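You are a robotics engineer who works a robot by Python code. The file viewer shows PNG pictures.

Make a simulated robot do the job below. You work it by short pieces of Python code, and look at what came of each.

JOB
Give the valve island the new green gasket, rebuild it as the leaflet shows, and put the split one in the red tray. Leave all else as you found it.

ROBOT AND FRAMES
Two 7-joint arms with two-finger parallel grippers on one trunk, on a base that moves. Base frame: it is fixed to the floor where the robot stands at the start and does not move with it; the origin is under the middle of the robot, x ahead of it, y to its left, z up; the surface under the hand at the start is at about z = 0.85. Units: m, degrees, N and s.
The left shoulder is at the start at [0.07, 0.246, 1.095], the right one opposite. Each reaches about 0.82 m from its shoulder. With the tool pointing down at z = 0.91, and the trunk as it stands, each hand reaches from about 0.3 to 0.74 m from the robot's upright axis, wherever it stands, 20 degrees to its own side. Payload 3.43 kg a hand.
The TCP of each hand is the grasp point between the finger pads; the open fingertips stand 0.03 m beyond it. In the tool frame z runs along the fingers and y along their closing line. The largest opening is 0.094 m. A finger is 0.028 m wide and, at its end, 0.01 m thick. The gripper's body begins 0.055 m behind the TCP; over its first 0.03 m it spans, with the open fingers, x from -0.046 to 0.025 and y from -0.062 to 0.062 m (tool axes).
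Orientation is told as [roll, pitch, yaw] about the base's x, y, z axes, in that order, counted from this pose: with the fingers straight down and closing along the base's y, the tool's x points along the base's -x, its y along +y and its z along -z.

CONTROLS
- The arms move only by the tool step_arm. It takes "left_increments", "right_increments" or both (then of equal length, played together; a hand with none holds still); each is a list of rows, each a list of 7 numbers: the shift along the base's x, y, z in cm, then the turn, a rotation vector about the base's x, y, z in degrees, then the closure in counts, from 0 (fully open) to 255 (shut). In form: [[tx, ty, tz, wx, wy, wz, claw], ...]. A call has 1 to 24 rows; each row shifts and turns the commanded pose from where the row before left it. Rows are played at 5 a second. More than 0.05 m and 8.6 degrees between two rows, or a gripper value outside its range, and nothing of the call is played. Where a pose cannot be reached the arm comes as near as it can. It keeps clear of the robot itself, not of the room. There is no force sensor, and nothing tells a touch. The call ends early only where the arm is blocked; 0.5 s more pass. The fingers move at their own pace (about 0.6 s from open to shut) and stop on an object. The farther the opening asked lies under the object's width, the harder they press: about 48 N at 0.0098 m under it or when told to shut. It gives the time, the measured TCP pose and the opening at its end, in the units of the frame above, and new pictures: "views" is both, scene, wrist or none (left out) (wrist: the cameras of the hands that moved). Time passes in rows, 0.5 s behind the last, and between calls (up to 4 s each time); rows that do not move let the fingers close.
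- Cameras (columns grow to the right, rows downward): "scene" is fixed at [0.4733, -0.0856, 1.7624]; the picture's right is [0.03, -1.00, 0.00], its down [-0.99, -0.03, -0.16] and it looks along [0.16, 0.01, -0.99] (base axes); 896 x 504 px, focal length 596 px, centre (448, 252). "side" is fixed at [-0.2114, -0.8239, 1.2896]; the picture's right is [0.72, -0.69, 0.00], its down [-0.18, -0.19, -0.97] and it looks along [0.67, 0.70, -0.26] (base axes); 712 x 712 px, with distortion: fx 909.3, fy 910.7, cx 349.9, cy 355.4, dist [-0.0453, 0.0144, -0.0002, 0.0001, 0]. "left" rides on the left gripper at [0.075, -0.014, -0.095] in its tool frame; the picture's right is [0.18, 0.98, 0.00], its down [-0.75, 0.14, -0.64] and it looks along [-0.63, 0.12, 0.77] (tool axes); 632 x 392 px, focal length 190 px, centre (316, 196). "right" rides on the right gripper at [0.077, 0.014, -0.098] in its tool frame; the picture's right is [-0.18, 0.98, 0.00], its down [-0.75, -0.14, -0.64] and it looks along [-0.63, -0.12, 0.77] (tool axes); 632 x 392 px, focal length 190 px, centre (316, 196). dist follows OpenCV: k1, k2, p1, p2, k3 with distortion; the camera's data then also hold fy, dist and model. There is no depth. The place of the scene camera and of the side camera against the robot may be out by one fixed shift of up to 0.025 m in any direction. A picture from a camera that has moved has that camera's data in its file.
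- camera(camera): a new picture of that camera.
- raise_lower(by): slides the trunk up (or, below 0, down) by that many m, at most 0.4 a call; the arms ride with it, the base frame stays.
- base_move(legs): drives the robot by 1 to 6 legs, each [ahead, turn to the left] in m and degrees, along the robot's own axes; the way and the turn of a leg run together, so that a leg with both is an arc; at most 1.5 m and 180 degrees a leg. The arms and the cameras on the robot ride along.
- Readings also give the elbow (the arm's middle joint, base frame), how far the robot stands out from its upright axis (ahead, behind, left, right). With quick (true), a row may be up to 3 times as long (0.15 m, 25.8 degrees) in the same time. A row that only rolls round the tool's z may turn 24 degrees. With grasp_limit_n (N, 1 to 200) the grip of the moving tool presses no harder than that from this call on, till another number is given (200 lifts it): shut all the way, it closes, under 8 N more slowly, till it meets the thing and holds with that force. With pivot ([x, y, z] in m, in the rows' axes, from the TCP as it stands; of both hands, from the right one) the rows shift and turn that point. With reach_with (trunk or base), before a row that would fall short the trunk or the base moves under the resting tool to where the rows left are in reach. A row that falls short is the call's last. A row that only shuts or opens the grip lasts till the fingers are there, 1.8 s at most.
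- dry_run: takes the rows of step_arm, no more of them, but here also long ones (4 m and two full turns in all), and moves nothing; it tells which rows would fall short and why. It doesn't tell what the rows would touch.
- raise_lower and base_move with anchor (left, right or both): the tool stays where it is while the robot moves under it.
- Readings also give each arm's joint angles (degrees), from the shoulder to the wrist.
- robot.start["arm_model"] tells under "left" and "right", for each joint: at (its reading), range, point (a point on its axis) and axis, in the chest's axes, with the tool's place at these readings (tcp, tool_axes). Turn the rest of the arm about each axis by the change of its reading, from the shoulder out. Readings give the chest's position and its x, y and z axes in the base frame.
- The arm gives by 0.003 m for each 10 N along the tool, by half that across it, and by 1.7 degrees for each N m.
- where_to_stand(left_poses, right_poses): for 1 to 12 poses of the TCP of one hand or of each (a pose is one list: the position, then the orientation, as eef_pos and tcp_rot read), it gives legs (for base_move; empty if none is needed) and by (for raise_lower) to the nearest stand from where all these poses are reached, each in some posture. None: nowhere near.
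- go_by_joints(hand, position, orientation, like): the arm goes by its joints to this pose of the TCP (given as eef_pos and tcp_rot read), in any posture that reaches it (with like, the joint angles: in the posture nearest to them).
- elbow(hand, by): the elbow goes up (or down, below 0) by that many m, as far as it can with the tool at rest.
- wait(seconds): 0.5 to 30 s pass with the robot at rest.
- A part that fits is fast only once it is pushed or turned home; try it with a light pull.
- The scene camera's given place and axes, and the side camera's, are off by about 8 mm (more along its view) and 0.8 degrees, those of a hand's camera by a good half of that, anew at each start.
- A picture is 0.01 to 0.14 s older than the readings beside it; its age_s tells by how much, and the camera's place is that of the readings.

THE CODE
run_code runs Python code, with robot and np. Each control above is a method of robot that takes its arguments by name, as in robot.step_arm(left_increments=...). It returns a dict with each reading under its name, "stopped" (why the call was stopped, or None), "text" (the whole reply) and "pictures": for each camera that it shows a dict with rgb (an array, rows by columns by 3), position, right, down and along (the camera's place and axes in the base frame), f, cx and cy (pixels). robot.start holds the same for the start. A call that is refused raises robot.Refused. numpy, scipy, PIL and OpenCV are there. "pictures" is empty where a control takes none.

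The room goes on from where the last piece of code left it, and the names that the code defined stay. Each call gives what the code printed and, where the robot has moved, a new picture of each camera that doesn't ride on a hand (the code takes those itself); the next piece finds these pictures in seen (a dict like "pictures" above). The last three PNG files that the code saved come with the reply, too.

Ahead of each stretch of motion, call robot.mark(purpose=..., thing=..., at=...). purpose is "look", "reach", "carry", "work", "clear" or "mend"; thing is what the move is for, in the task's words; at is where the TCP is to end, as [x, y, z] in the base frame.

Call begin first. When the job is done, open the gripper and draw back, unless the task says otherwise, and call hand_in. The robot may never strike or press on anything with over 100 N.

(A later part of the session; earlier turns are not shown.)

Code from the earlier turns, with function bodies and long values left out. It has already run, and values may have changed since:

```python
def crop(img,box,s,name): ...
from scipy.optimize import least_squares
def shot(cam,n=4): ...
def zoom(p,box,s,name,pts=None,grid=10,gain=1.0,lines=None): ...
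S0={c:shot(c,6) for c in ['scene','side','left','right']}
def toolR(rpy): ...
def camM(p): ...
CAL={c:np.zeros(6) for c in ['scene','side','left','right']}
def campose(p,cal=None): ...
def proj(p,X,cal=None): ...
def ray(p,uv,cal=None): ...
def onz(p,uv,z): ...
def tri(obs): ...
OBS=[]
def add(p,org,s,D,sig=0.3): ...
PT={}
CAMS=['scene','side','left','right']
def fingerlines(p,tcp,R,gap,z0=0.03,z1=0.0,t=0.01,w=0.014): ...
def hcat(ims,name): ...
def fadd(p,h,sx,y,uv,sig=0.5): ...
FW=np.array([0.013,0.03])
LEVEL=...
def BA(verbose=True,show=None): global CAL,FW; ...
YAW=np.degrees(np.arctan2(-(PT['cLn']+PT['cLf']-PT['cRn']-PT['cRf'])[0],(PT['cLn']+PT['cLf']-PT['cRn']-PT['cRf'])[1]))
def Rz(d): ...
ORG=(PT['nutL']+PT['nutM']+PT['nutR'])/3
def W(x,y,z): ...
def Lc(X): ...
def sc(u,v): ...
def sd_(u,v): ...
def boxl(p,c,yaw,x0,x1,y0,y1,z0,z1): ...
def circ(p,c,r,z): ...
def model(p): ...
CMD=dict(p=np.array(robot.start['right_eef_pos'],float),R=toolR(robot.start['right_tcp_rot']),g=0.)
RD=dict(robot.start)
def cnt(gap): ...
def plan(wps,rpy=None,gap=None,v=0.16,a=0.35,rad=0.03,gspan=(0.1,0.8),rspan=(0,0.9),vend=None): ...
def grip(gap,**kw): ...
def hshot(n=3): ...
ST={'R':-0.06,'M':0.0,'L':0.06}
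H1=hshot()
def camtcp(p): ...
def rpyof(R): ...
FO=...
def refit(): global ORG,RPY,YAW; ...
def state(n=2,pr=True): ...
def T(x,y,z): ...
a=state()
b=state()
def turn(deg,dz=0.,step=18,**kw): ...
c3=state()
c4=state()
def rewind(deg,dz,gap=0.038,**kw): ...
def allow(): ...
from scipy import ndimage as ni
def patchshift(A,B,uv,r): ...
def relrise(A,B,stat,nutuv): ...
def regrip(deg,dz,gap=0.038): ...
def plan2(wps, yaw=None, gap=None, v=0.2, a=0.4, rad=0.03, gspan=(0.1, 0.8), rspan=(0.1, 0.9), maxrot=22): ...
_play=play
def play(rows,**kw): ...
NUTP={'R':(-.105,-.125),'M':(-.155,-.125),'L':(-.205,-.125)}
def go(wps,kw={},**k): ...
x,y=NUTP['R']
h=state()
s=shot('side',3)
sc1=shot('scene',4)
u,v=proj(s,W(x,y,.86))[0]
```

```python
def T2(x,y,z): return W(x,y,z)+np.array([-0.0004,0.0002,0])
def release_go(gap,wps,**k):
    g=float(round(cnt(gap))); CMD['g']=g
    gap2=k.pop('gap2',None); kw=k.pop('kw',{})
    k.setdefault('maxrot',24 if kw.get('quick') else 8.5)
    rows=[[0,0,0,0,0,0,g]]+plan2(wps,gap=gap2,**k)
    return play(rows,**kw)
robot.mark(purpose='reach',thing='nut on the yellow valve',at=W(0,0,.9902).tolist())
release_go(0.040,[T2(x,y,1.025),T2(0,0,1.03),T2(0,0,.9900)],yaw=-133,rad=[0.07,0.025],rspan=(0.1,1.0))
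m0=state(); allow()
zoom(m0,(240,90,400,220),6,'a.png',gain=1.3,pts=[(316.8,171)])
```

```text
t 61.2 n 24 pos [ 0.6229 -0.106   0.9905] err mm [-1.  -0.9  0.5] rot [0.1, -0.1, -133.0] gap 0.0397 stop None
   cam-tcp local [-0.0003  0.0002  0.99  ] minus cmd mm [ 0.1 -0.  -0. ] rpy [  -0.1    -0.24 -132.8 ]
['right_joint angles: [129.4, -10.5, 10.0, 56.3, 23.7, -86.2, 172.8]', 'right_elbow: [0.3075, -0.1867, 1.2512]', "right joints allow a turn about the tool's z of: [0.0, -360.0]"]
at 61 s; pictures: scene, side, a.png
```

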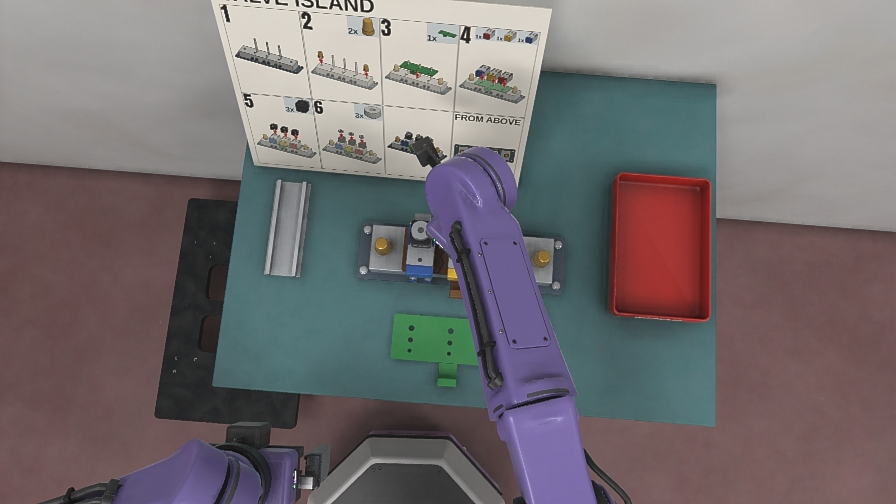

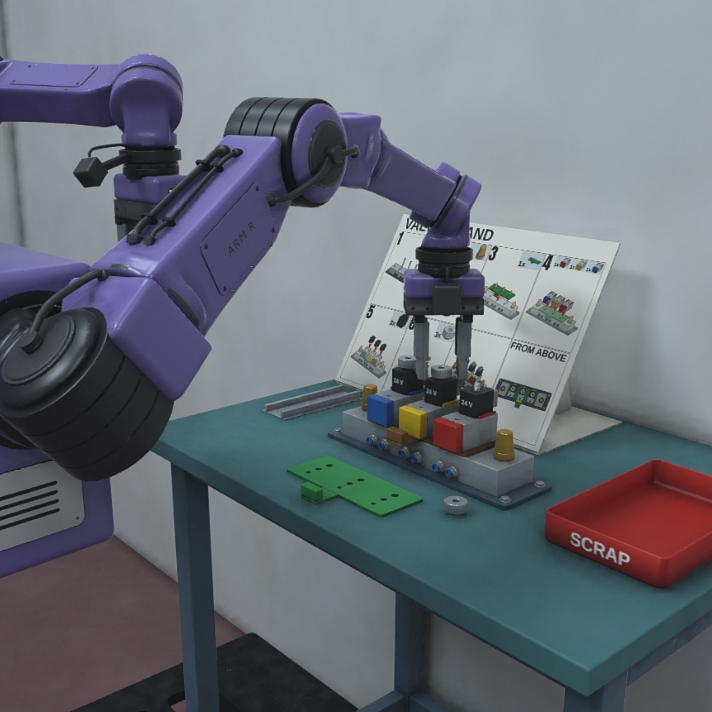

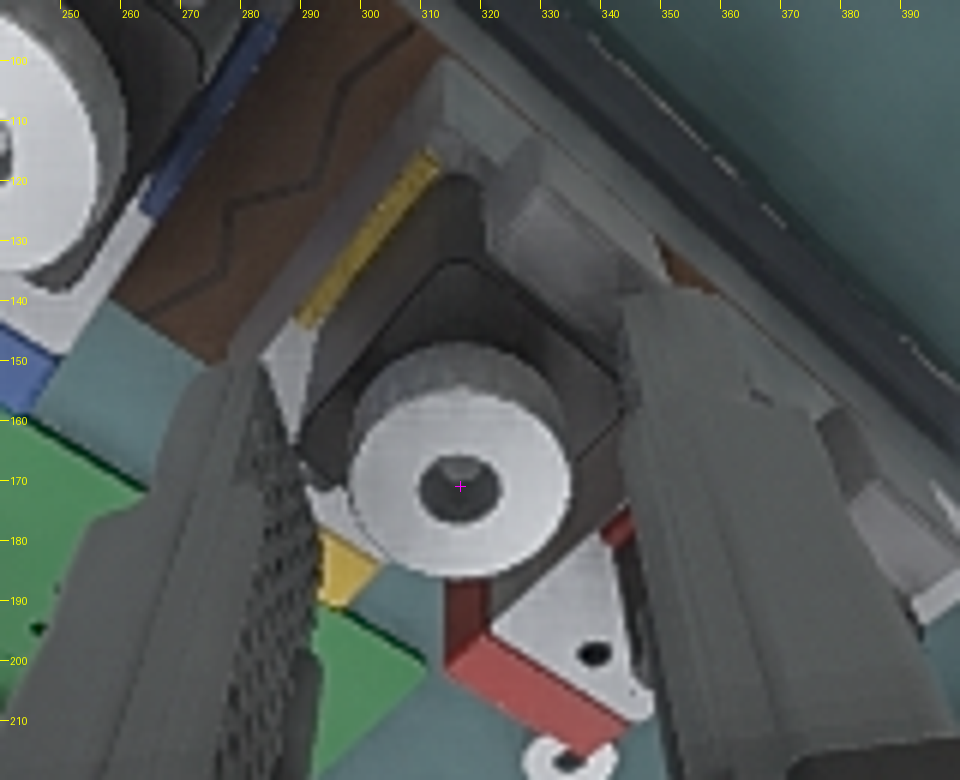

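```python
PITCH=0.00125
def ramp(deg,mx=23.):
    n=int(np.ceil(abs(deg)/mx+1)); w=np.ones(n); w[0]=w[-1]=0.5
    return w/w.sum()*deg
def stroke(deg,extra=0.,close=True):
    d=ramp(deg); rows=[[0,0,0,0,0,0,255.]] if close else []
    ex=np.zeros(len(d)); ex[:3]=extra/3
    return rows+[[0,0,float((x/360*PITCH+e)*100),0,0,float(x),255.] for x,e in zip(d,ex)]
def back(deg,dz=0.,gap=0.038):
    g=float(round(cnt(gap)))
    return [[0,0,0,0,0,0,g]]+[[0,0,float(dz*100*x/deg),0,0,float(x),g] for x in ramp(deg)]
robot.mark(purpose='work',thing='nut on the yellow valve: unscrew',at=W(0,0,.9955).tolist())
play(stroke(400))
for i in range(2):
    play(back(-385)); play(stroke(385))
play(back(-385)); play(stroke(300,extra=0.004))
m1=state(); allow()
s=shot('side',2); hcat([zoom(m1,(270,120,360,200),6,None,gain=1.4,pts=[(316.8,171)]),zoom(s,(410,345,470,405),8,None,gain=1.5)],'b.png')
```

```text
t 66.2 n 20 pos [ 0.6233 -0.1049  0.9916] err mm [-0.6  0.2  0.2] rot [0.2, -0.4, -92.7] gap 0.0239 stop None
t 70.8 n 19 pos [ 0.6242 -0.1052  0.9922] err mm [ 0.3 -0.1  0.8] rot [-0.1, 0.1, -118.2] gap 0.0382 stop None
t 75.5 n 19 pos [ 0.6239 -0.1047  0.9927] err mm [-0.   0.4 -0. ] rot [0.1, -0.1, -92.9] gap 0.0245 stop None
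t 79.9 n 19 pos [ 0.6245 -0.1062  0.9947] err mm [ 0.6 -1.1  2. ] rot [0.0, 0.1, -118.1] gap 0.0385 stop None
t 84.5 n 19 pos [ 0.6253 -0.1046  0.9958] err mm [1.4 0.5 1.7] rot [0.1, -0.1, -93.1] gap 0.0243 stop None
t 88.9 n 19 pos [ 0.6254 -0.1051  0.9957] err mm [1.5 0.  1.6] rot [0.3, 0.1, -118.3] gap 0.0385 stop None
t 93.0 n 16 pos [ 0.6242 -0.1052  1.0009] err mm [ 0.3 -0.1  1.8] rot [-0.1, 0.0, -177.7] gap 0.0245 stop None
   cam-tcp local [-0.0005 -0.0004  1.0002] minus cmd mm [-0.1 -0.6  1.1] rpy [  -0.08   -0.15 -177.75]
['right_joint angles: [98.5, 15.5, 93.3, 55.1, -43.6, -123.3, -99.2]', 'right_elbow: [0.3557, -0.2945, 1.136]', "right joints allow a turn about the tool's z of: [310.0, -90.0]"]
at 93 s; pictures: scene, side, b.png
```

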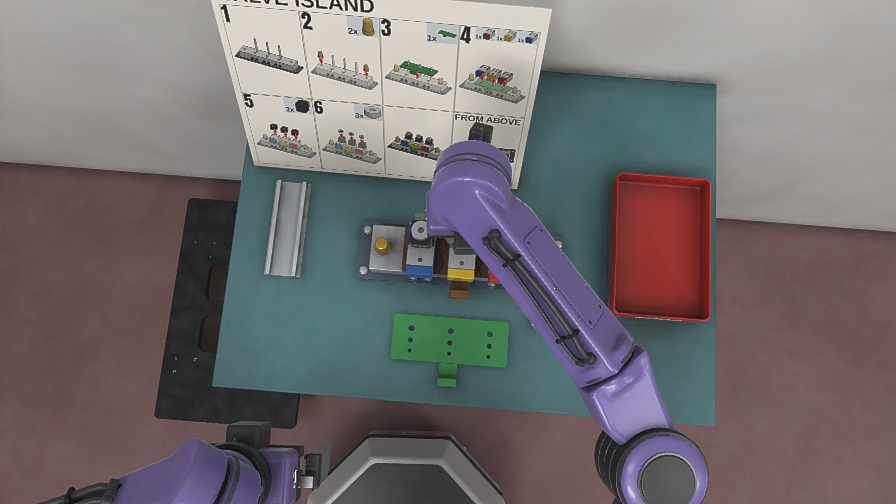

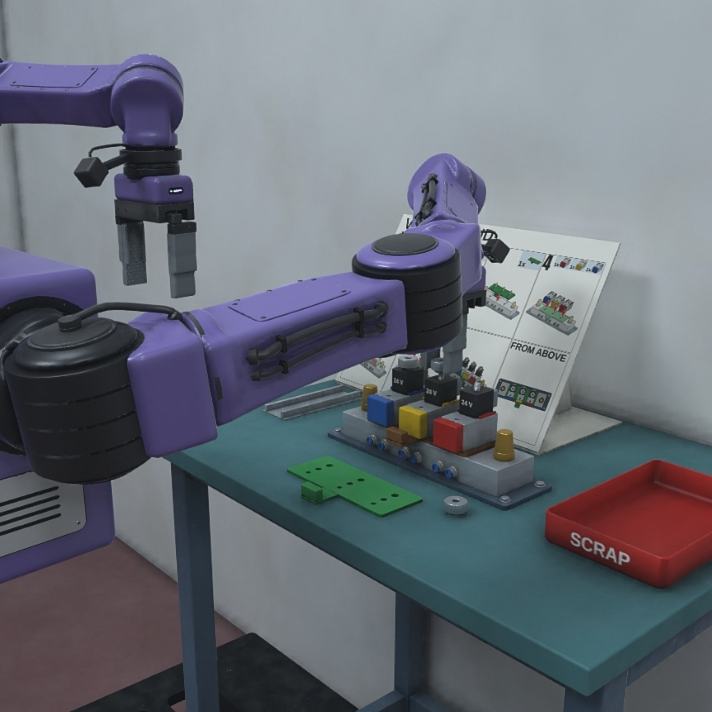

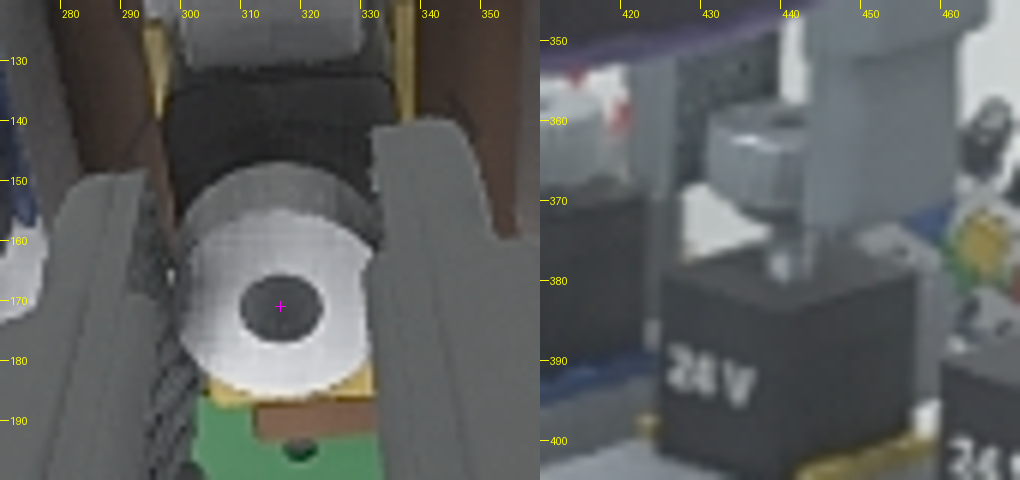

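```python
def plan2(wps,yaw=None,gap=None,v=0.2,a=0.4,rad=0.03,gspan=(0.1,0.8),rspan=(0.0,1.0),maxrot=8.5,e=0.12):
    dy=0 if yaw is None else yaw-CMD['yaw']
    k=1.
    while True:
        rows=plan(wps,gap=gap,v=v*k,a=a*k*k,rad=rad,gspan=gspan); n=len(rows)
        t=np.arange(n+1)/n; u=np.clip((t-rspan[0])/(rspan[1]-rspan[0]),0,1)
        f=np.where(u<e,u*u/(2*e),np.where(u>1-e,1-e-(1-u)**2/(2*e),u-e/2))/(1-e)
        d=np.diff(f)*dy
        if np.abs(d).max()<=maxrot: break
        k*=0.97
    for r,x in zip(rows,d): r[5]=float(x)
    return rows
x,y=NUTP['M']
robot.mark(purpose='carry',thing='nut of the yellow valve, to the table',at=W(x,y,.883).tolist())
go([T2(0,0,1.038),T2(x,y,1.02),T2(x,y,.8812)],yaw=35,rad=[0.02,0.07],rspan=(0.08,0.95))
h=state()
robot.mark(purpose='reach',thing='nut on the blue valve',at=W(0,.06,.9902).tolist())
release_go(0.040,[T2(x,y,1.025),T2(0,.06,1.03),T2(0,.06,.9898)],yaw=-115,rad=[0.07,0.025],rspan=(0.1,1.0))
m0=state(); allow()
zoom(m0,(240,90,400,220),6,'a.png',gain=1.3,pts=[(316.8,171)])
```

```text
t 97.9 n 23 pos [ 0.4639 -0.2238  0.8832] err mm [ 0.8 -1.3  2. ] rot [0.0, 0.0, 35.1] gap 0.0245 stop None
   cam-tcp local [-0.1538 -0.1259  0.8824] minus cmd mm [ 1.6 -1.   1.2] rpy [-0.06 -0.   35.15]
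t 103.3 n 24 pos [ 0.628  -0.0448  0.9903] err mm [1.2 0.4 0.5] rot [0.2, -0.2, -115.1] gap 0.0396 stop None
   cam-tcp local [0.0019 0.0598 0.9906] minus cmd mm [ 2.3 -0.4  0.8] rpy [  -0.01   -0.11 -114.88]
['right_joint angles: [120.0, -6.8, 34.1, 45.3, 2.1, -95.1, 172.8]', 'right_elbow: [0.3289, -0.1982, 1.215]', "right joints allow a turn about the tool's z of: [0.0, -360.0]"]
at 103 s; pictures: scene, side, a.png
```

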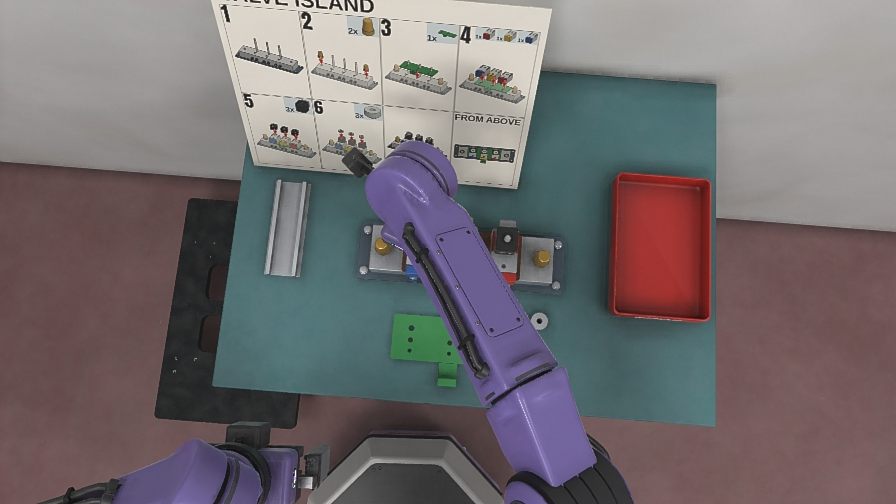

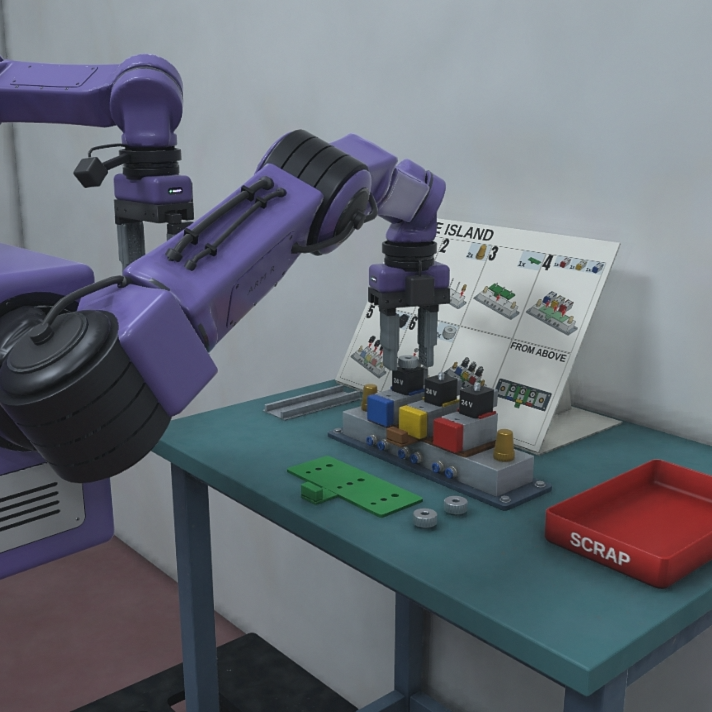

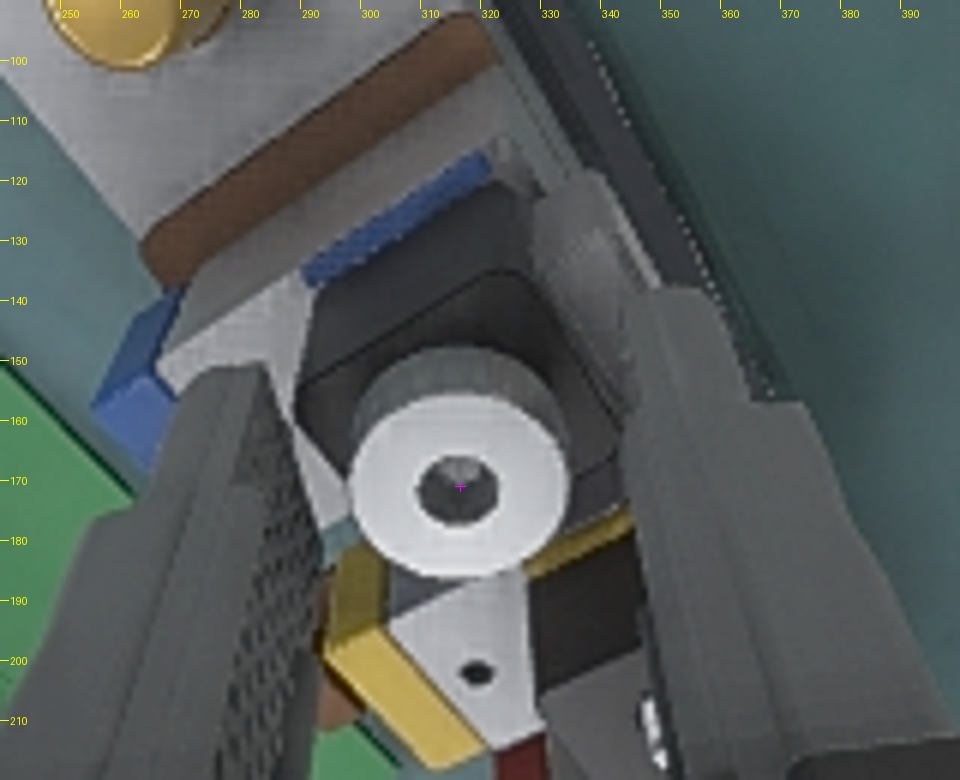

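```python
robot.mark(purpose='work',thing='nut on the blue valve: unscrew',at=W(0,.06,.9955).tolist())
play(stroke(385))
for i in range(2):
    play(back(-385)); play(stroke(385))
play(back(-385)); play(stroke(315,extra=0.004))
m1=state(); allow()
s=shot('side',2); hcat([zoom(m1,(270,120,360,200),6,None,gain=1.4,pts=[(316.8,171)]),zoom(s,(380,335,440,395),8,None,gain=1.5)],'b.png')
```

```text
t 108.0 n 19 pos [ 0.6267 -0.0455  0.9921] err mm [-0.1 -0.3  1. ] rot [0.1, 0.0, -89.8] gap 0.0244 stop None
t 112.6 n 19 pos [ 0.6266 -0.045   0.9926] err mm [-0.2  0.2  1.5] rot [0.2, 0.0, -115.2] gap 0.0382 stop None
t 117.3 n 19 pos [ 0.6268 -0.0458  0.9939] err mm [-0.  -0.6  1.4] rot [0.0, -0.2, -89.7] gap 0.024 stop None
t 122.0 n 19 pos [ 0.6277 -0.0468  0.9951] err mm [ 0.9 -1.6  2.6] rot [0.2, 0.0, -115.0] gap 0.0379 stop None
t 126.7 n 19 pos [ 0.6272 -0.0452  0.9962] err mm [0.4 0.  2.4] rot [0.2, -0.2, -89.9] gap 0.0244 stop None
t 131.3 n 19 pos [ 0.6273 -0.0448  0.9958] err mm [0.5 0.4 2. ] rot [0.3, 0.1, -115.2] gap 0.0382 stop None
t 135.4 n 16 pos [ 0.6271 -0.0458  1.0024] err mm [ 0.3 -0.6  3.5] rot [0.3, 0.1, -160.1] gap 0.025 stop None
   cam-tcp local [0.001  0.0591 1.0009] minus cmd mm [ 1.5 -1.1  2. ] rpy [   0.05    0.1  -160.03]
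['right_joint angles: [99.6, 4.5, 90.3, 45.0, -43.1, -120.5, -117.9]', 'right_elbow: [0.3563, -0.2372, 1.143]', "right joints allow a turn about the tool's z of: [320.0, -60.0]"]
at 135 s; pictures: scene, side, b.png
```

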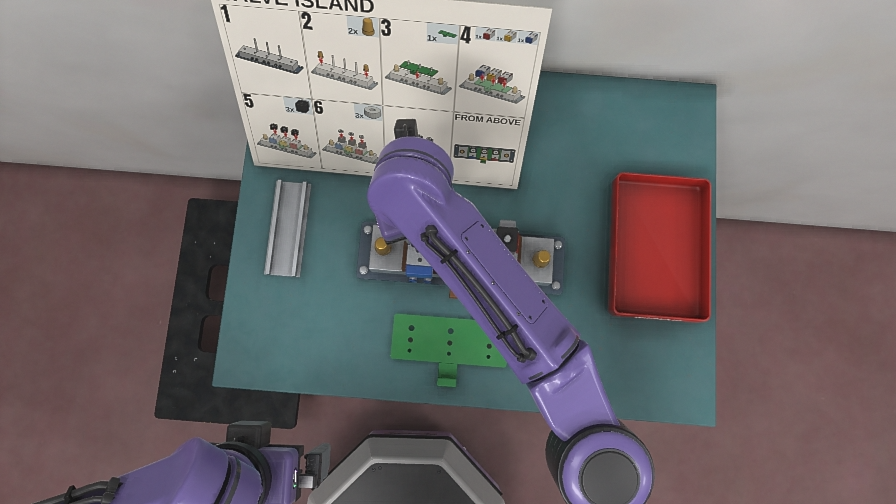

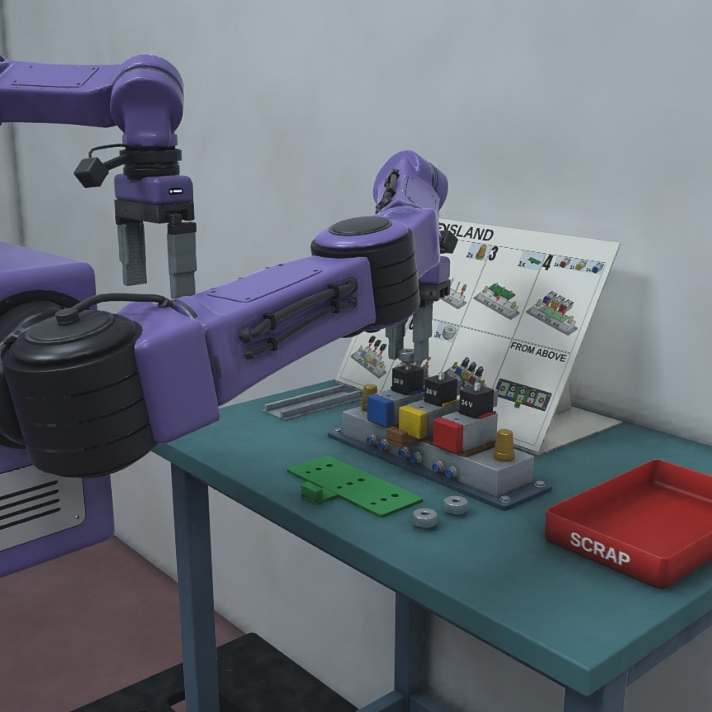

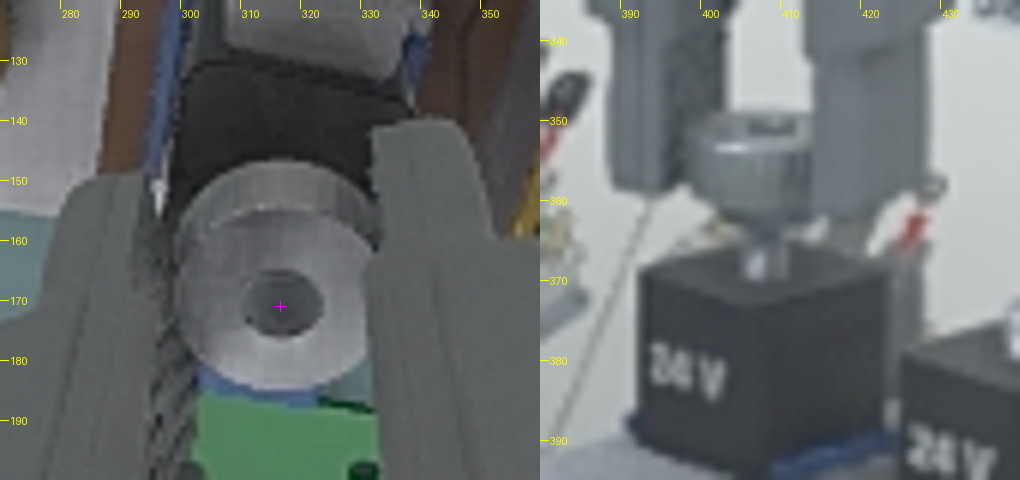

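```python
x,y=NUTP['L']
robot.mark(purpose='carry',thing='nut of the blue valve, to the table',at=W(x,y,.884).tolist())
go([T2(0,.06,1.036),T2(x,y,1.02),T2(x,y,.8810)],yaw=55,rad=[0.02,0.08],rspan=(0.06,0.97))
h=state()
robot.mark(purpose='reach',thing='coil on the red valve',at=W(0,-.06,.965).tolist())
release_go(0.040,[T2(x,y,1.02),T2(0,-.06,1.025),T2(0,-.06,.9640)],yaw=YAW,rad=[0.08,0.03],rspan=(0.15,0.8),gap2=0.045)
k0=state(); allow()
def coilm(p,c,z=.925,yaw=None):
    yaw=YAW if yaw is None else yaw
    return boxl(p,c,yaw,-.015,.015,-.015,.015,z,z+.03)
zoom(k0,(200,60,440,240),5,'a.png',gain=1.5,lines=coilm(k0,W(0,-.06,0)),pts=proj(k0,np.array([PT[n] for n in('dotR','dotM','silR','cRn','cRf')])))
```

```text
t 140.2 n 22 pos [ 0.4144 -0.2213  0.8854] err mm [ 1.3 -1.2  4.4] rot [0.3, 0.1, 55.2] gap 0.025 stop None
   cam-tcp local [-0.2049 -0.1253  0.8839] minus cmd mm [ 0.5 -0.5  2.9] rpy [ 0.18  0.07 55.26]
t 143.7 n 13 pos [ 0.6225 -0.165   0.9677] err mm [1.5 0.1 3.7] rot [0.3, -0.2, -2.5] gap 0.0448 stop None
   cam-tcp local [ 0.0008 -0.06    0.9666] minus cmd mm [ 1.2 -0.2  2.6] rpy [ 0.12 -0.24 -2.53]
['right_joint angles: [116.3, 20.3, 53.4, 64.3, -27.4, -94.1, 63.4]', 'right_elbow: [0.3275, -0.3263, 1.2037]', "right joints allow a turn about the tool's z of: [140.0, -270.0]"]
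at 144 s; pictures: scene, side, a.png
```

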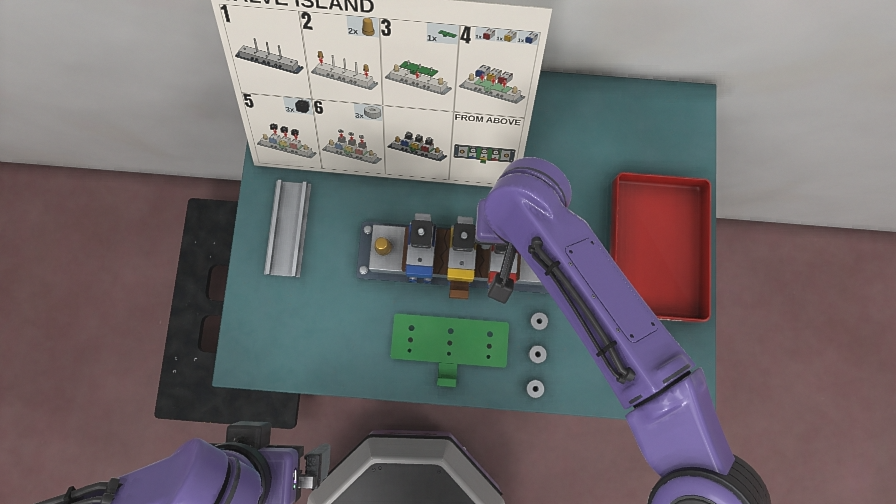

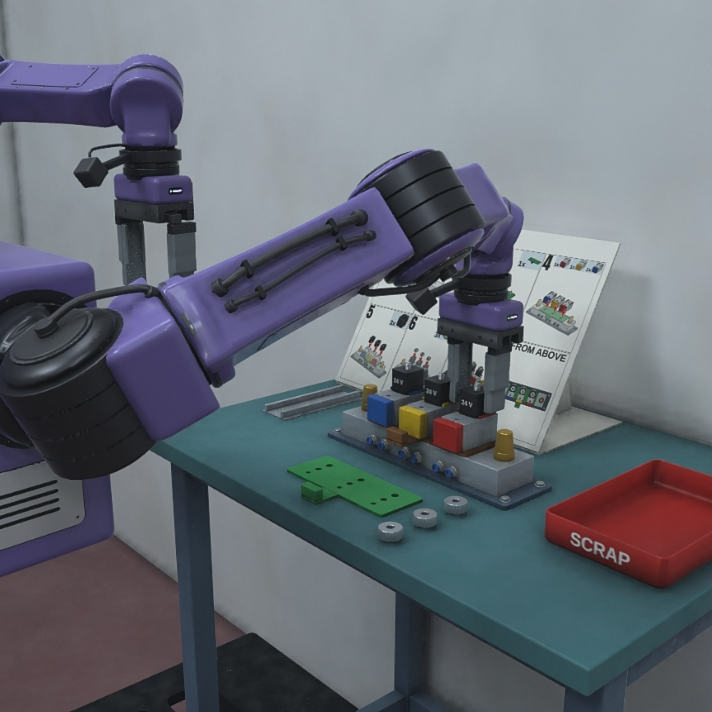

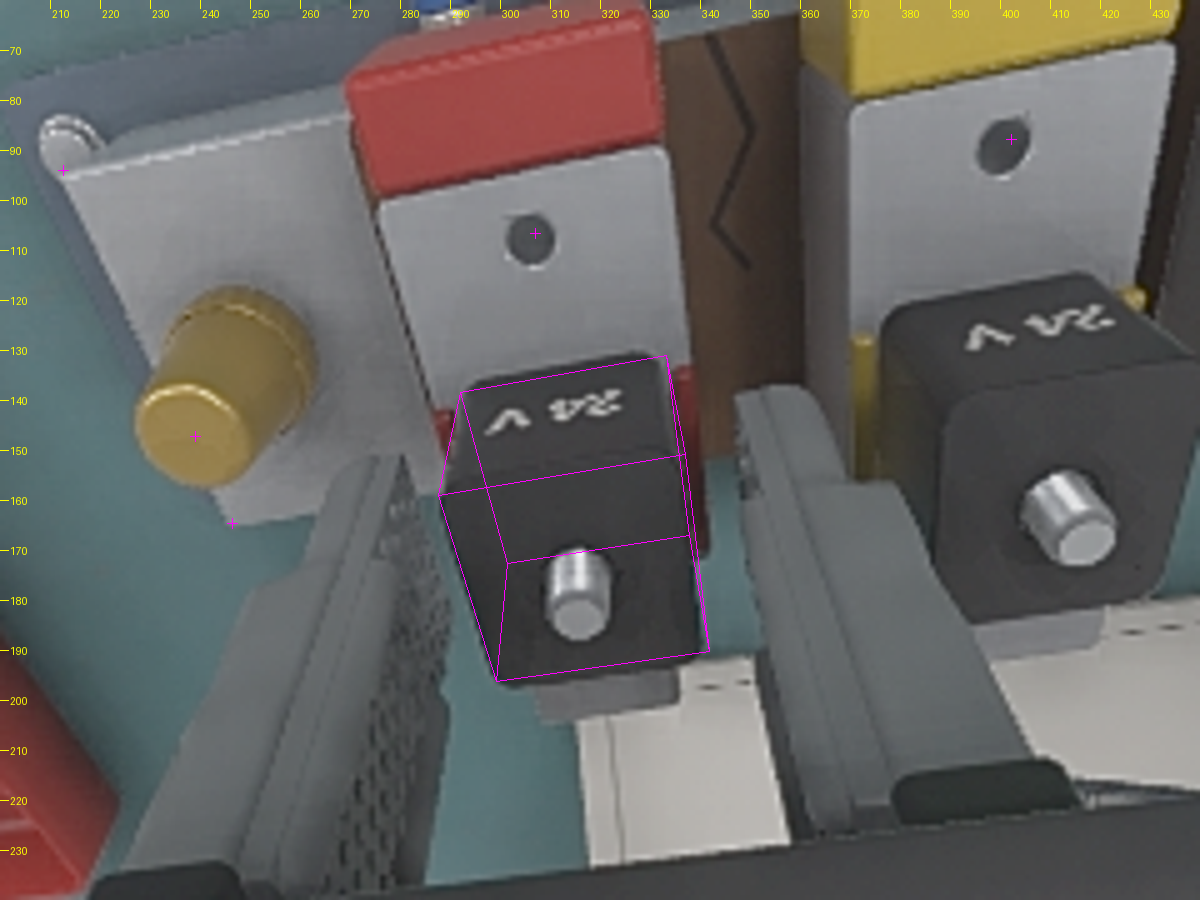

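```python
print(RD['chest position'],RD['trunk travel left (down, up)'],RD['robot x, y, heading'])
def grads(p):
    if '_g' not in p:
        a=p['rgb'].astype(float); a=np.sqrt(a+4)
        p['_g']=[np.stack([ni.gaussian_filter(a[...,k],0.6,order=o) for k in range(3)],-1) for o in((0,1),(1,0))]
    return p['_g']
def samp(im,uv): return np.stack([ni.map_coordinates(im[...,k],[uv[...,1]-.5,uv[...,0]-.5],order=1,mode='nearest') for k in range(3)],-1)
def findcirc(p,c,r,rng=3.0,cal=None,uv0=None):
    a=np.linspace(0,2*np.pi,40,endpoint=False); gx,gy=grads(p); best=None
    cu=proj(p,c,cal)[0]; off=np.zeros(2) if uv0 is None else np.array(uv0)-cu
    for rr in r*np.array([.88,.94,1,1.06,1.12]):
        U=proj(p,np.array(c)+np.c_[rr*np.cos(a),rr*np.sin(a),0*a],cal)+off
        t=np.roll(U,-1,0)-np.roll(U,1,0); n=np.c_[t[:,1],-t[:,0]]; n/=np.linalg.norm(n,axis=1)[:,None]
        def score(D):
            Q=U[None]+D[:,None]; g=samp(gx,Q)*n[None,:,0,None]+samp(gy,Q)*n[None,:,1,None]
            return np.sqrt(np.linalg.norm(g,axis=-1)).mean(1)
        g=np.arange(-rng,rng+.01,.5); D=np.array(np.meshgrid(g,g)).reshape(2,-1).T; d=D[score(D).argmax()]
        g=np.arange(-.5,.51,.1); D=d+np.array(np.meshgrid(g,g)).reshape(2,-1).T; sc_=score(D)
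        if best is None or sc_.max()>best[1]: best=(cu+off+D[sc_.argmax()],sc_.max(),rr)
    return best
SD3=shot('side',4); SC3=shot('scene',4)
for k,yy in ST.items():
    c=W(0,yy,.965); 
    o=[(SC3,findcirc(SC3,c,.0034,2)[0])] if k!='R' else []
    if k!='L': o.append((k0,findcirc(k0,c,.0033,4)[0]))
    if k=='R': o.append((sc1,findcirc(sc1,c,.0034,2)[0]))
    print(k,[x[1] for x in o], Lc(tri(o)) if len(o)>1 else '')
for n,r in (('dotR',.0032),('dotM',.0032),('dotL',.0032),('silR',.0085),('silL',.0085)):
    print(n,proj(k0,PT[n])[0],findcirc(k0,PT[n],r), '| H1',[o[2] for o in OBS if o[0] is H1 and o[1]==n],findcirc(H1,PT[n],r))
zoom(SD3,(385,350,465,400),14,'a.png',pts=proj(SD3,[W(0,yy,z) for yy in(0,.06) for z in(.955,.965)]),gain=1.3)
zoom(k0,(380,0,632,220),5,'b.png',gain=1.3,pts=proj(k0,[W(0,yy,.965) for yy in(0,.06)]+[PT[n] for n in('dotL','silL','cLn','cLf')]))
```

```text
[-0.0013, 0.0006, 1.097] [-0.675, 0.165] [-0.0011, -0.0006, -0.2]
R [array([315.7217, 182.8763]), array([507.7186, 238.7085])] [-0.0018 -0.06    0.9652]
M [array([464.1663, 235.6003]), array([417.4748, 168.8884])] [-0.0012 -0.0006  0.9643]
L [array([421.1705, 231.9966])] 
dotR [307.0885 106.7766] (array([306.0885, 107.8766]), np.float64(1.8014168187406265), np.float64(0.003008)) | H1 [array([311.1111,  91.1111])] (array([311.1673,  91.3649]), np.float64(1.897163838849087), np.float64(0.003008))
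dotM [402.2446  87.9938] (array([400.6446,  89.2938]), np.float64(1.842055825852129), np.float64(0.003008)) | H1 [array([381.7778,  76.2222])] (array([381.998 ,  76.2953]), np.float64(1.8070035433643912), np.float64(0.003008))
dotL [509.0309  67.1915] (array([506.6309,  68.5915]), np.float64(2.069266720824303), np.float64(0.003008)) | H1 [array([459.5,  60. ])] (array([459.5257,  60.0601]), np.float64(2.1591991935438015), np.float64(0.003008))
silR [239.1994 147.3332] (array([238.7994, 147.5332]), np.float64(1.3204011301741267), np.float64(0.0085)) | H1 [array([258.4444, 124.6667])] (array([258.0141, 124.6738]), np.float64(1.3189722897524008), np.float64(0.0085))
silL [590.1612  84.112 ] (array([586.6612,  85.112 ]), np.float64(1.0976972852575018), np.float64(0.00901)) | H1 [array([524.1667,  72.3333])] (array([523.3107,  72.5766]), np.float64(1.183697407871129), np.float64(0.0085))
at 144 s; pictures: a.png, b.png
```

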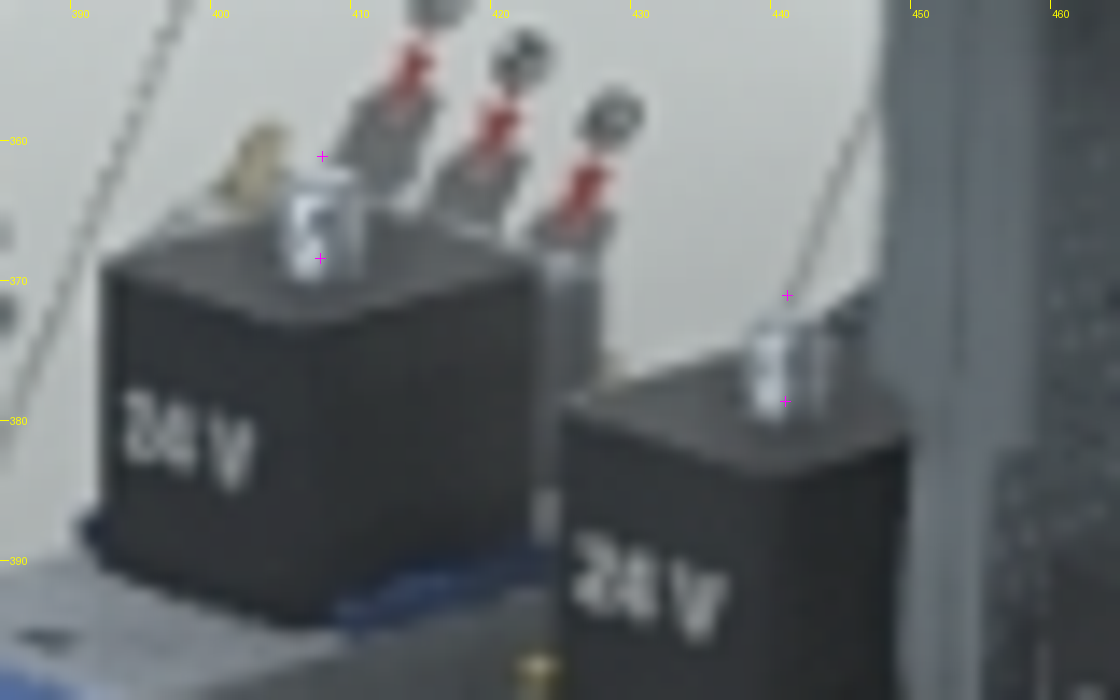

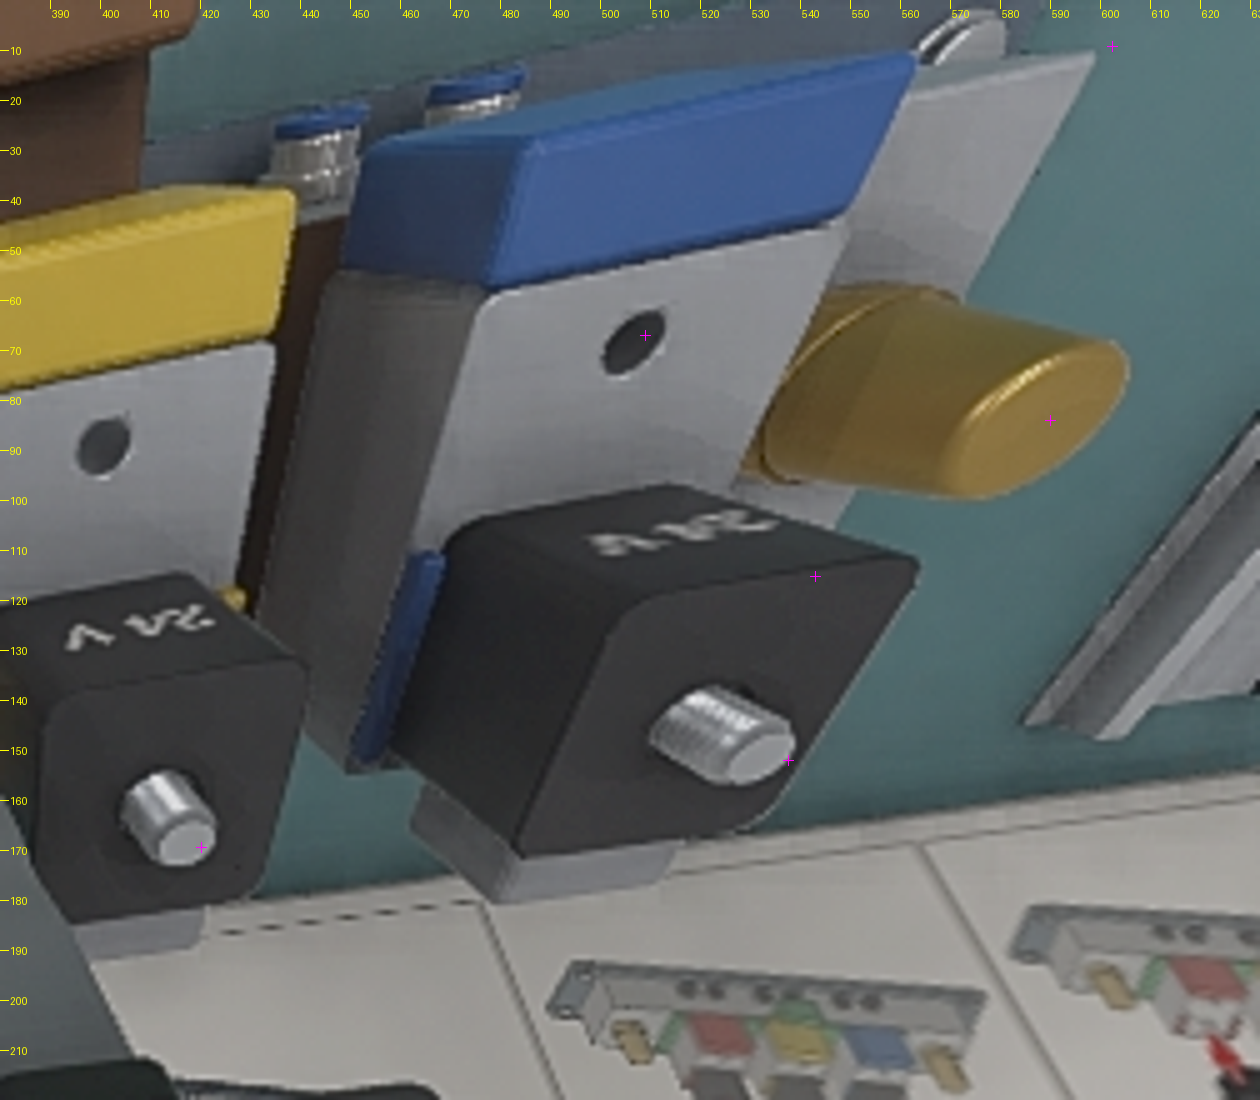

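```python
import inspect
def addc(p,names,rad,rng=3.5,sig=0.3):
    for n,r in zip(names,rad):
        uv,sc_,rr=findcirc(p,PT[n],r,rng); OBS.append((p,n,uv,sig if 'sil' not in n else 0.6))
for k,yy in ST.items(): PT['stud'+k]=W(0,yy,.963)
addc(k0,['dotR','dotM','dotL','silR','silL'],[.003]*3+[.0085]*2)
add(k0,(380,0),5,dict(studM=(189,844),studL=(766,760),cLn=(1096,52)),0.4)
add(k0,(200,60),5,dict(studR=(579,617),cRn=(57,175),cRf=(229,527)),0.4)
add(S0['side'],(385,350),14,dict(studL=(324,177),studM=(789,322)),0.5)
addc(c3,['dotL','silR','bigR','nutM','nutL'],[.003,.0085,.0043,.0046,.0046])
addc(c4,['dotR','dotM','silR','bigR','bigM','midR','midM','smR','smM'],[.003,.003,.0085,.0043,.0043,.0036,.0036,.003,.003])
LEVEL.append(['studL','studM','studR'])
src=None
VN=(0.0006,0.12)
def BA(verbose=True,show=None):
    global CAL,FW
    names=sorted({o[1] for o in OBS if sum(q[1]==o[1] for q in OBS)>1 or o[1].startswith('stud')})
    X0=np.array([PT[n] if n in PT else tri([(o[0],o[2]) for o in OBS if o[1]==n]) for n in names])
    idx={n:i for i,n in enumerate(names)}
    groups={}
    for o in OBS:
        if o[1] in idx: groups.setdefault(id(o[0]),[]).append(o)
    G=list(groups.values()); nG=len(G); n0=26+6*nG; gid={id(g[0][0]):j for j,g in enumerate(G)}
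    GI=[[idx[o[1]] for o in g] for g in G]; GU=[np.array([o[2] for o in g]) for g in G]; GS=[np.array([o[3] for o in g])[:,None] for g in G]
    def unpack(x): return {c:x[6*i:6*i+6] for i,c in enumerate(CAMS)},x[24:26],x[26:n0].reshape(-1,6),x[n0:].reshape(-1,3)
    def gres(j,cal,dv,X):
        p=G[j][0][0]; return proj(p,X[GI[j]],{p['cam']:cal[p['cam']]+dv[j]})-GU[j]
    def fres(cal,fw): return [proj(p,t+R@np.array([sx*fw[0],y,fw[1]]),cal)[0]-uv for p,t,R,sx,y,uv,sg in FO]
    def res(x):
        cal,fw,dv,X=unpack(x); r=[]
        for j in range(nG):
            r.append((gres(j,cal,dv,X)/GS[j]).ravel())
            k=1 if G[j][0][0]['cam'] in('left','right') else 0.01
            r.append(dv[j,:3]/(VN[0]*k)); r.append(dv[j,3:]/np.radians(VN[1]*k))
        for c in CAMS:
            st,sr=((0.015,0.015,0.02),0.6) if c in('scene','side') else ((0.003,0.003,0.008),0.35)
            r.append(cal[c][:3]/st); r.append(cal[c][3:]/np.radians(sr))
        for grp in LEVEL:
            z=X[[idx[n] for n in grp if n in idx],2]; r.append((z-z.mean())/0.0002)
        for k in 'LMR': r.append((X[idx['stud'+k]]-X[idx['nut'+k]])[:2]/0.00015)
        r+= [e/(f[6]*(1.5 if f[0]['cam']=='side' else 1)) for e,f in zip(fres(cal,fw),FO)]
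        r.append((fw-[0.0135,0.03])/[0.001,0.0005])
        return np.concatenate(r)
    s=least_squares(res,np.r_[np.concatenate([CAL[c] for c in CAMS]),FW,np.zeros(6*nG),X0.ravel()],x_scale=0.001,loss='soft_l1',f_scale=2.5,max_nfev=25)
    CAL,FW,dv,X=unpack(s.x); PT.update({n:X[i] for n,i in idx.items()})
    for i,c in enumerate(CAMS): print(c,CAL[c][:3]*1000,np.degrees(CAL[c][3:]))
    for n in (show or []): print(n,PT[n])
    print(FW,np.array(fres(CAL,FW)).round(1).tolist())
    for j,g in enumerate(G):
        e=gres(j,CAL,dv,X)
        print(g[0][0]['cam'],'rms',np.sqrt((e**2).mean()).round(2),(dv[j,:3]*1000).round(2),np.degrees(dv[j,3:]).round(2),[(o[1],ee.round(1)) for o,ee in zip(g,e) if np.abs(ee).max()>0.8])
BA(show=['studL','studM','studR','dotM','cRn','bigM'])
ORG0,YAW0=ORG.copy(),YAW
refit()
RAD=lambda n: .0085 if 'sil' in n else .0043 if 'big' in n else .0036 if 'mid' in n else .0046 if 'nut' in n else .0032 if 'stud' in n else .003
def pnp(p,names,show=True,manual={},rng=3.5):
    U={}
    for n in names:
        uv=proj(p,PT[n])[0]
        if 6<uv[0]<626 and 6<uv[1]<240:
            f=findcirc(p,PT[n],RAD(n),rng)
            if f[1]>0.7: U[n]=f[0]
    U.update({n:np.array(v,float) for n,v in manual.items()})
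    X=np.array([PT[n] for n in U]); UU=np.array(list(U.values())); sg=np.array([.6 if 'sil' in n else .3 for n in U])[:,None]
    def res(d): return np.r_[((proj(p,X,{'right':CAL['right']+d})-UU)/sg).ravel(),d[:3]/0.0008,d[3:]/np.radians(0.13)]
    s=least_squares(res,np.zeros(6),x_scale=.001,loss='cauchy',f_scale=2); d=s.x
    e=proj(p,X,{'right':CAL['right']+d})-UU
    c1,M1=campose(p,{'right':CAL['right']+d}); c0,M0=campose(p); t0,Rr=camtcp(p)
    dR=M1@M0.T; t=c1+dR@(t0-c0); R=dR@Rr
    p['d']=d; p['tt']=t; p['Rt']=R; p['U']=U
    if show:
        print('   pnp',{n:tuple(map(float,x.round(1))) for n,x in zip(U,e)})
        print('   true tcp local',Lc(t),'rpy',rpyof(R).round(2),('minus cmd mm %s'%(Rz(YAW).T@(t-p['cmd'])*1000).round(1)) if 'cmd' in p else '')
    return t,R
pnp(a,['dotR','dotM','dotL','silR','silL','nutM','nutL']);pnp(b,['dotR','dotM','dotL','silR','silL','nutM','nutL'])
pnp(k0,['dotR','dotM','dotL','silR','silL','studR','studM','studL'])
```

```text
scene [-3.8164 13.4605 -7.713 ] [0.5417 0.4344 0.1062]
side [-4.1285 -7.0309 -3.6657] [-0.698  -0.2887  0.201 ]
left [  2.065   -2.3587 -11.7596] [-0.2461 -0.2217  0.1117]
right [-0.3285  1.9548 10.4106] [-0.0936 -0.0518 -0.0823]
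studL [ 0.6271 -0.0458  0.964 ]
studM [ 0.624  -0.1058  0.9639]
studR [ 0.6208 -0.1657  0.9638]
dotM [ 0.59   -0.1041  0.9254]
cRn [ 0.57   -0.2398  0.8869]
bigM [ 0.4962 -0.0918  0.8522]
[0.0136 0.03  ] [[0.2, 0.0], [0.1, 1.0], [0.1, -0.3], [-0.6, -0.2], [0.3, -0.0], [0.2, 0.9], [-0.2, 0.7], [-0.4, 0.0], [0.3, -1.0], [-0.2, -0.8], [0.4, 0.3], [-0.6, 0.4], [-0.9, -0.2], [-0.0, -0.8], [1.1, -0.4], [-0.8, -0.1]]
scene rms 0.12 [-0.  0. -0.] [0. 0. 0.] []
side rms 0.18 [ 0.  0. -0.] [-0.  0.  0.] []
left rms 0.17 [-0.21  0.07 -0.18] [-0.04 -0.06  0.04] []
right rms 0.16 [0.32 0.13 0.32] [-0.1   0.03 -0.08] []
right rms 0.15 [-0.3   0.32 -0.41] [ 0.03 -0.05 -0.05] []
right rms 0.22 [-0.08 -0.14 -0.51] [0.03 0.11 0.04] []
right rms 0.14 [ 0.19 -0.28 -0.25] [-0.01  0.01  0.02] []
right rms 0.08 [-0.35 -0.81 -0.34] [ 0.14 -0.12  0.03] []
-2.8459476207761423 [ 0.624  -0.1058  0.    ]
   pnp {'dotR': (-0.1, -0.2), 'dotM': (0.1, -0.0), 'dotL': (-0.2, 0.0), 'silR': (0.3, 0.2), 'silL': (0.2, 0.4), 'nutM': (0.0, 0.0), 'nutL': (0.1, -0.1)}
   true tcp local [-0.0005 -0.0589  0.9904] rpy [-0.25 -0.25 -2.88] minus cmd mm [-0.5  0.5 -1.1]
   pnp {'dotR': (-0.1, -0.2), 'dotM': (-0.0, -0.1), 'dotL': (-0.3, 0.0), 'silR': (0.2, 0.1), 'silL': (0.6, 0.0), 'nutM': (0.3, -0.0), 'nutL': (-0.0, 0.1)}
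   true tcp local [-0.0007 -0.0596  0.99  ] rpy [-0.26 -0.23 -2.89] minus cmd mm [-0.7 -0.3 -1.5]
   pnp {'dotR': (0.0, -0.1), 'dotM': (0.1, -0.1), 'dotL': (-0.3, 0.2), 'silR': (0.1, 0.2), 'silL': (0.9, 0.2), 'studR': (-0.2, 0.5), 'studM': (0.1, -0.5), 'studL': (0.1, -0.0)}
   true tcp local [ 0.0006 -0.0593  0.9674] rpy [ 0.14 -0.29 -2.47] minus cmd mm [0.6 0.  3.4]
at 144 s; pictures: none, as the robot has not moved
```

```python
RB=np.array([0.2,0.05,-0.08])   # reading-minus-camera bias of the orientation
def sync(p,rot=True):
    CMD['p']=p['tt'].copy()
    r=rpyof(p['Rt'])+RB
    CMD['yaw']=float(CMD['yaw']+((r[2]-CMD['yaw']+180)%360-180))
    return -r[:2]
tilt=sync(k0); print(tilt,CMD['yaw'])
def nudge(tgt,yaw=None,tilt=(0,0),g=None):
    d=(np.array(tgt)-CMD['p'])*100
    return [*map(float,d),float(tilt[0]),float(tilt[1]),float((YAW if yaw is None else yaw)-CMD['yaw']),CMD['g'] if g is None else g]
play([nudge(W(0,-.06,.9665),tilt=tilt*0.9,g=255.),[0,0,0,0,0,0,255.]])
G={}
G['cR']=state(3); pnp(G['cR'],['dotR','dotM','dotL','silR','silL','studR','studM','studL'])
robot.mark(purpose='work',thing='coil on the red valve: lift off',at=W(0,-.06,.973).tolist())
go([W(0,-.06,.9735)],v=0.03)
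k1=state(3); pnp(k1,['dotR','dotM','dotL','silR','silL','studM','studL'])
hcat([zoom(x,(260,110,380,220),6,None,gain=1.6) for x in (G['cR'],k1)],'a.png')
```

```text
[-0.3422  0.2378] -2.551764507803412
t 144.7 n 2 pos [ 0.6221 -0.1653  0.9674] err mm [1.1 0.4 0.9] rot [-0.1, 0.1, -3.0] gap 0.0291 stop None
   cam-tcp local [ 0.0018 -0.0608  0.9674] minus cmd mm [ 1.8 -0.8  0.9] rpy [-0.32 -0.04 -3.19]
   pnp {'dotR': (-0.1, 0.1), 'dotM': (0.1, 0.1), 'dotL': (-0.3, 0.2), 'silR': (-0.1, 0.5), 'silL': (0.4, -0.1), 'studR': (-0.0, -0.5), 'studM': (0.1, -0.2), 'studL': (0.3, -0.0)}
   true tcp local [ 0.0001 -0.0597  0.9668] rpy [-0.24 -0.11 -3.1 ] minus cmd mm [0.1 0.3 0.3]
t 145.6 n 2 pos [ 0.6229 -0.166   0.9721] err mm [ 1.9 -0.3 -1.4] rot [-0.2, -0.1, -3.2] gap 0.0291 stop None
   cam-tcp local [ 0.0023 -0.0605  0.9717] minus cmd mm [ 2.3 -0.5 -1.8] rpy [-0.36  0.02 -3.19]
   pnp {'dotR': (-0.1, -0.1), 'dotM': (0.0, -0.0), 'dotL': (-0.5, 0.5), 'silR': (-0.1, 0.3), 'silL': (0.7, 0.1), 'studM': (-0.0, -0.3), 'studL': (0.3, -0.1)}
   true tcp local [ 0.0002 -0.0599  0.9715] rpy [-0.34 -0.03 -3.12] minus cmd mm [ 0.2  0.1 -2. ]
at 146 s; pictures: scene, side, a.png
```

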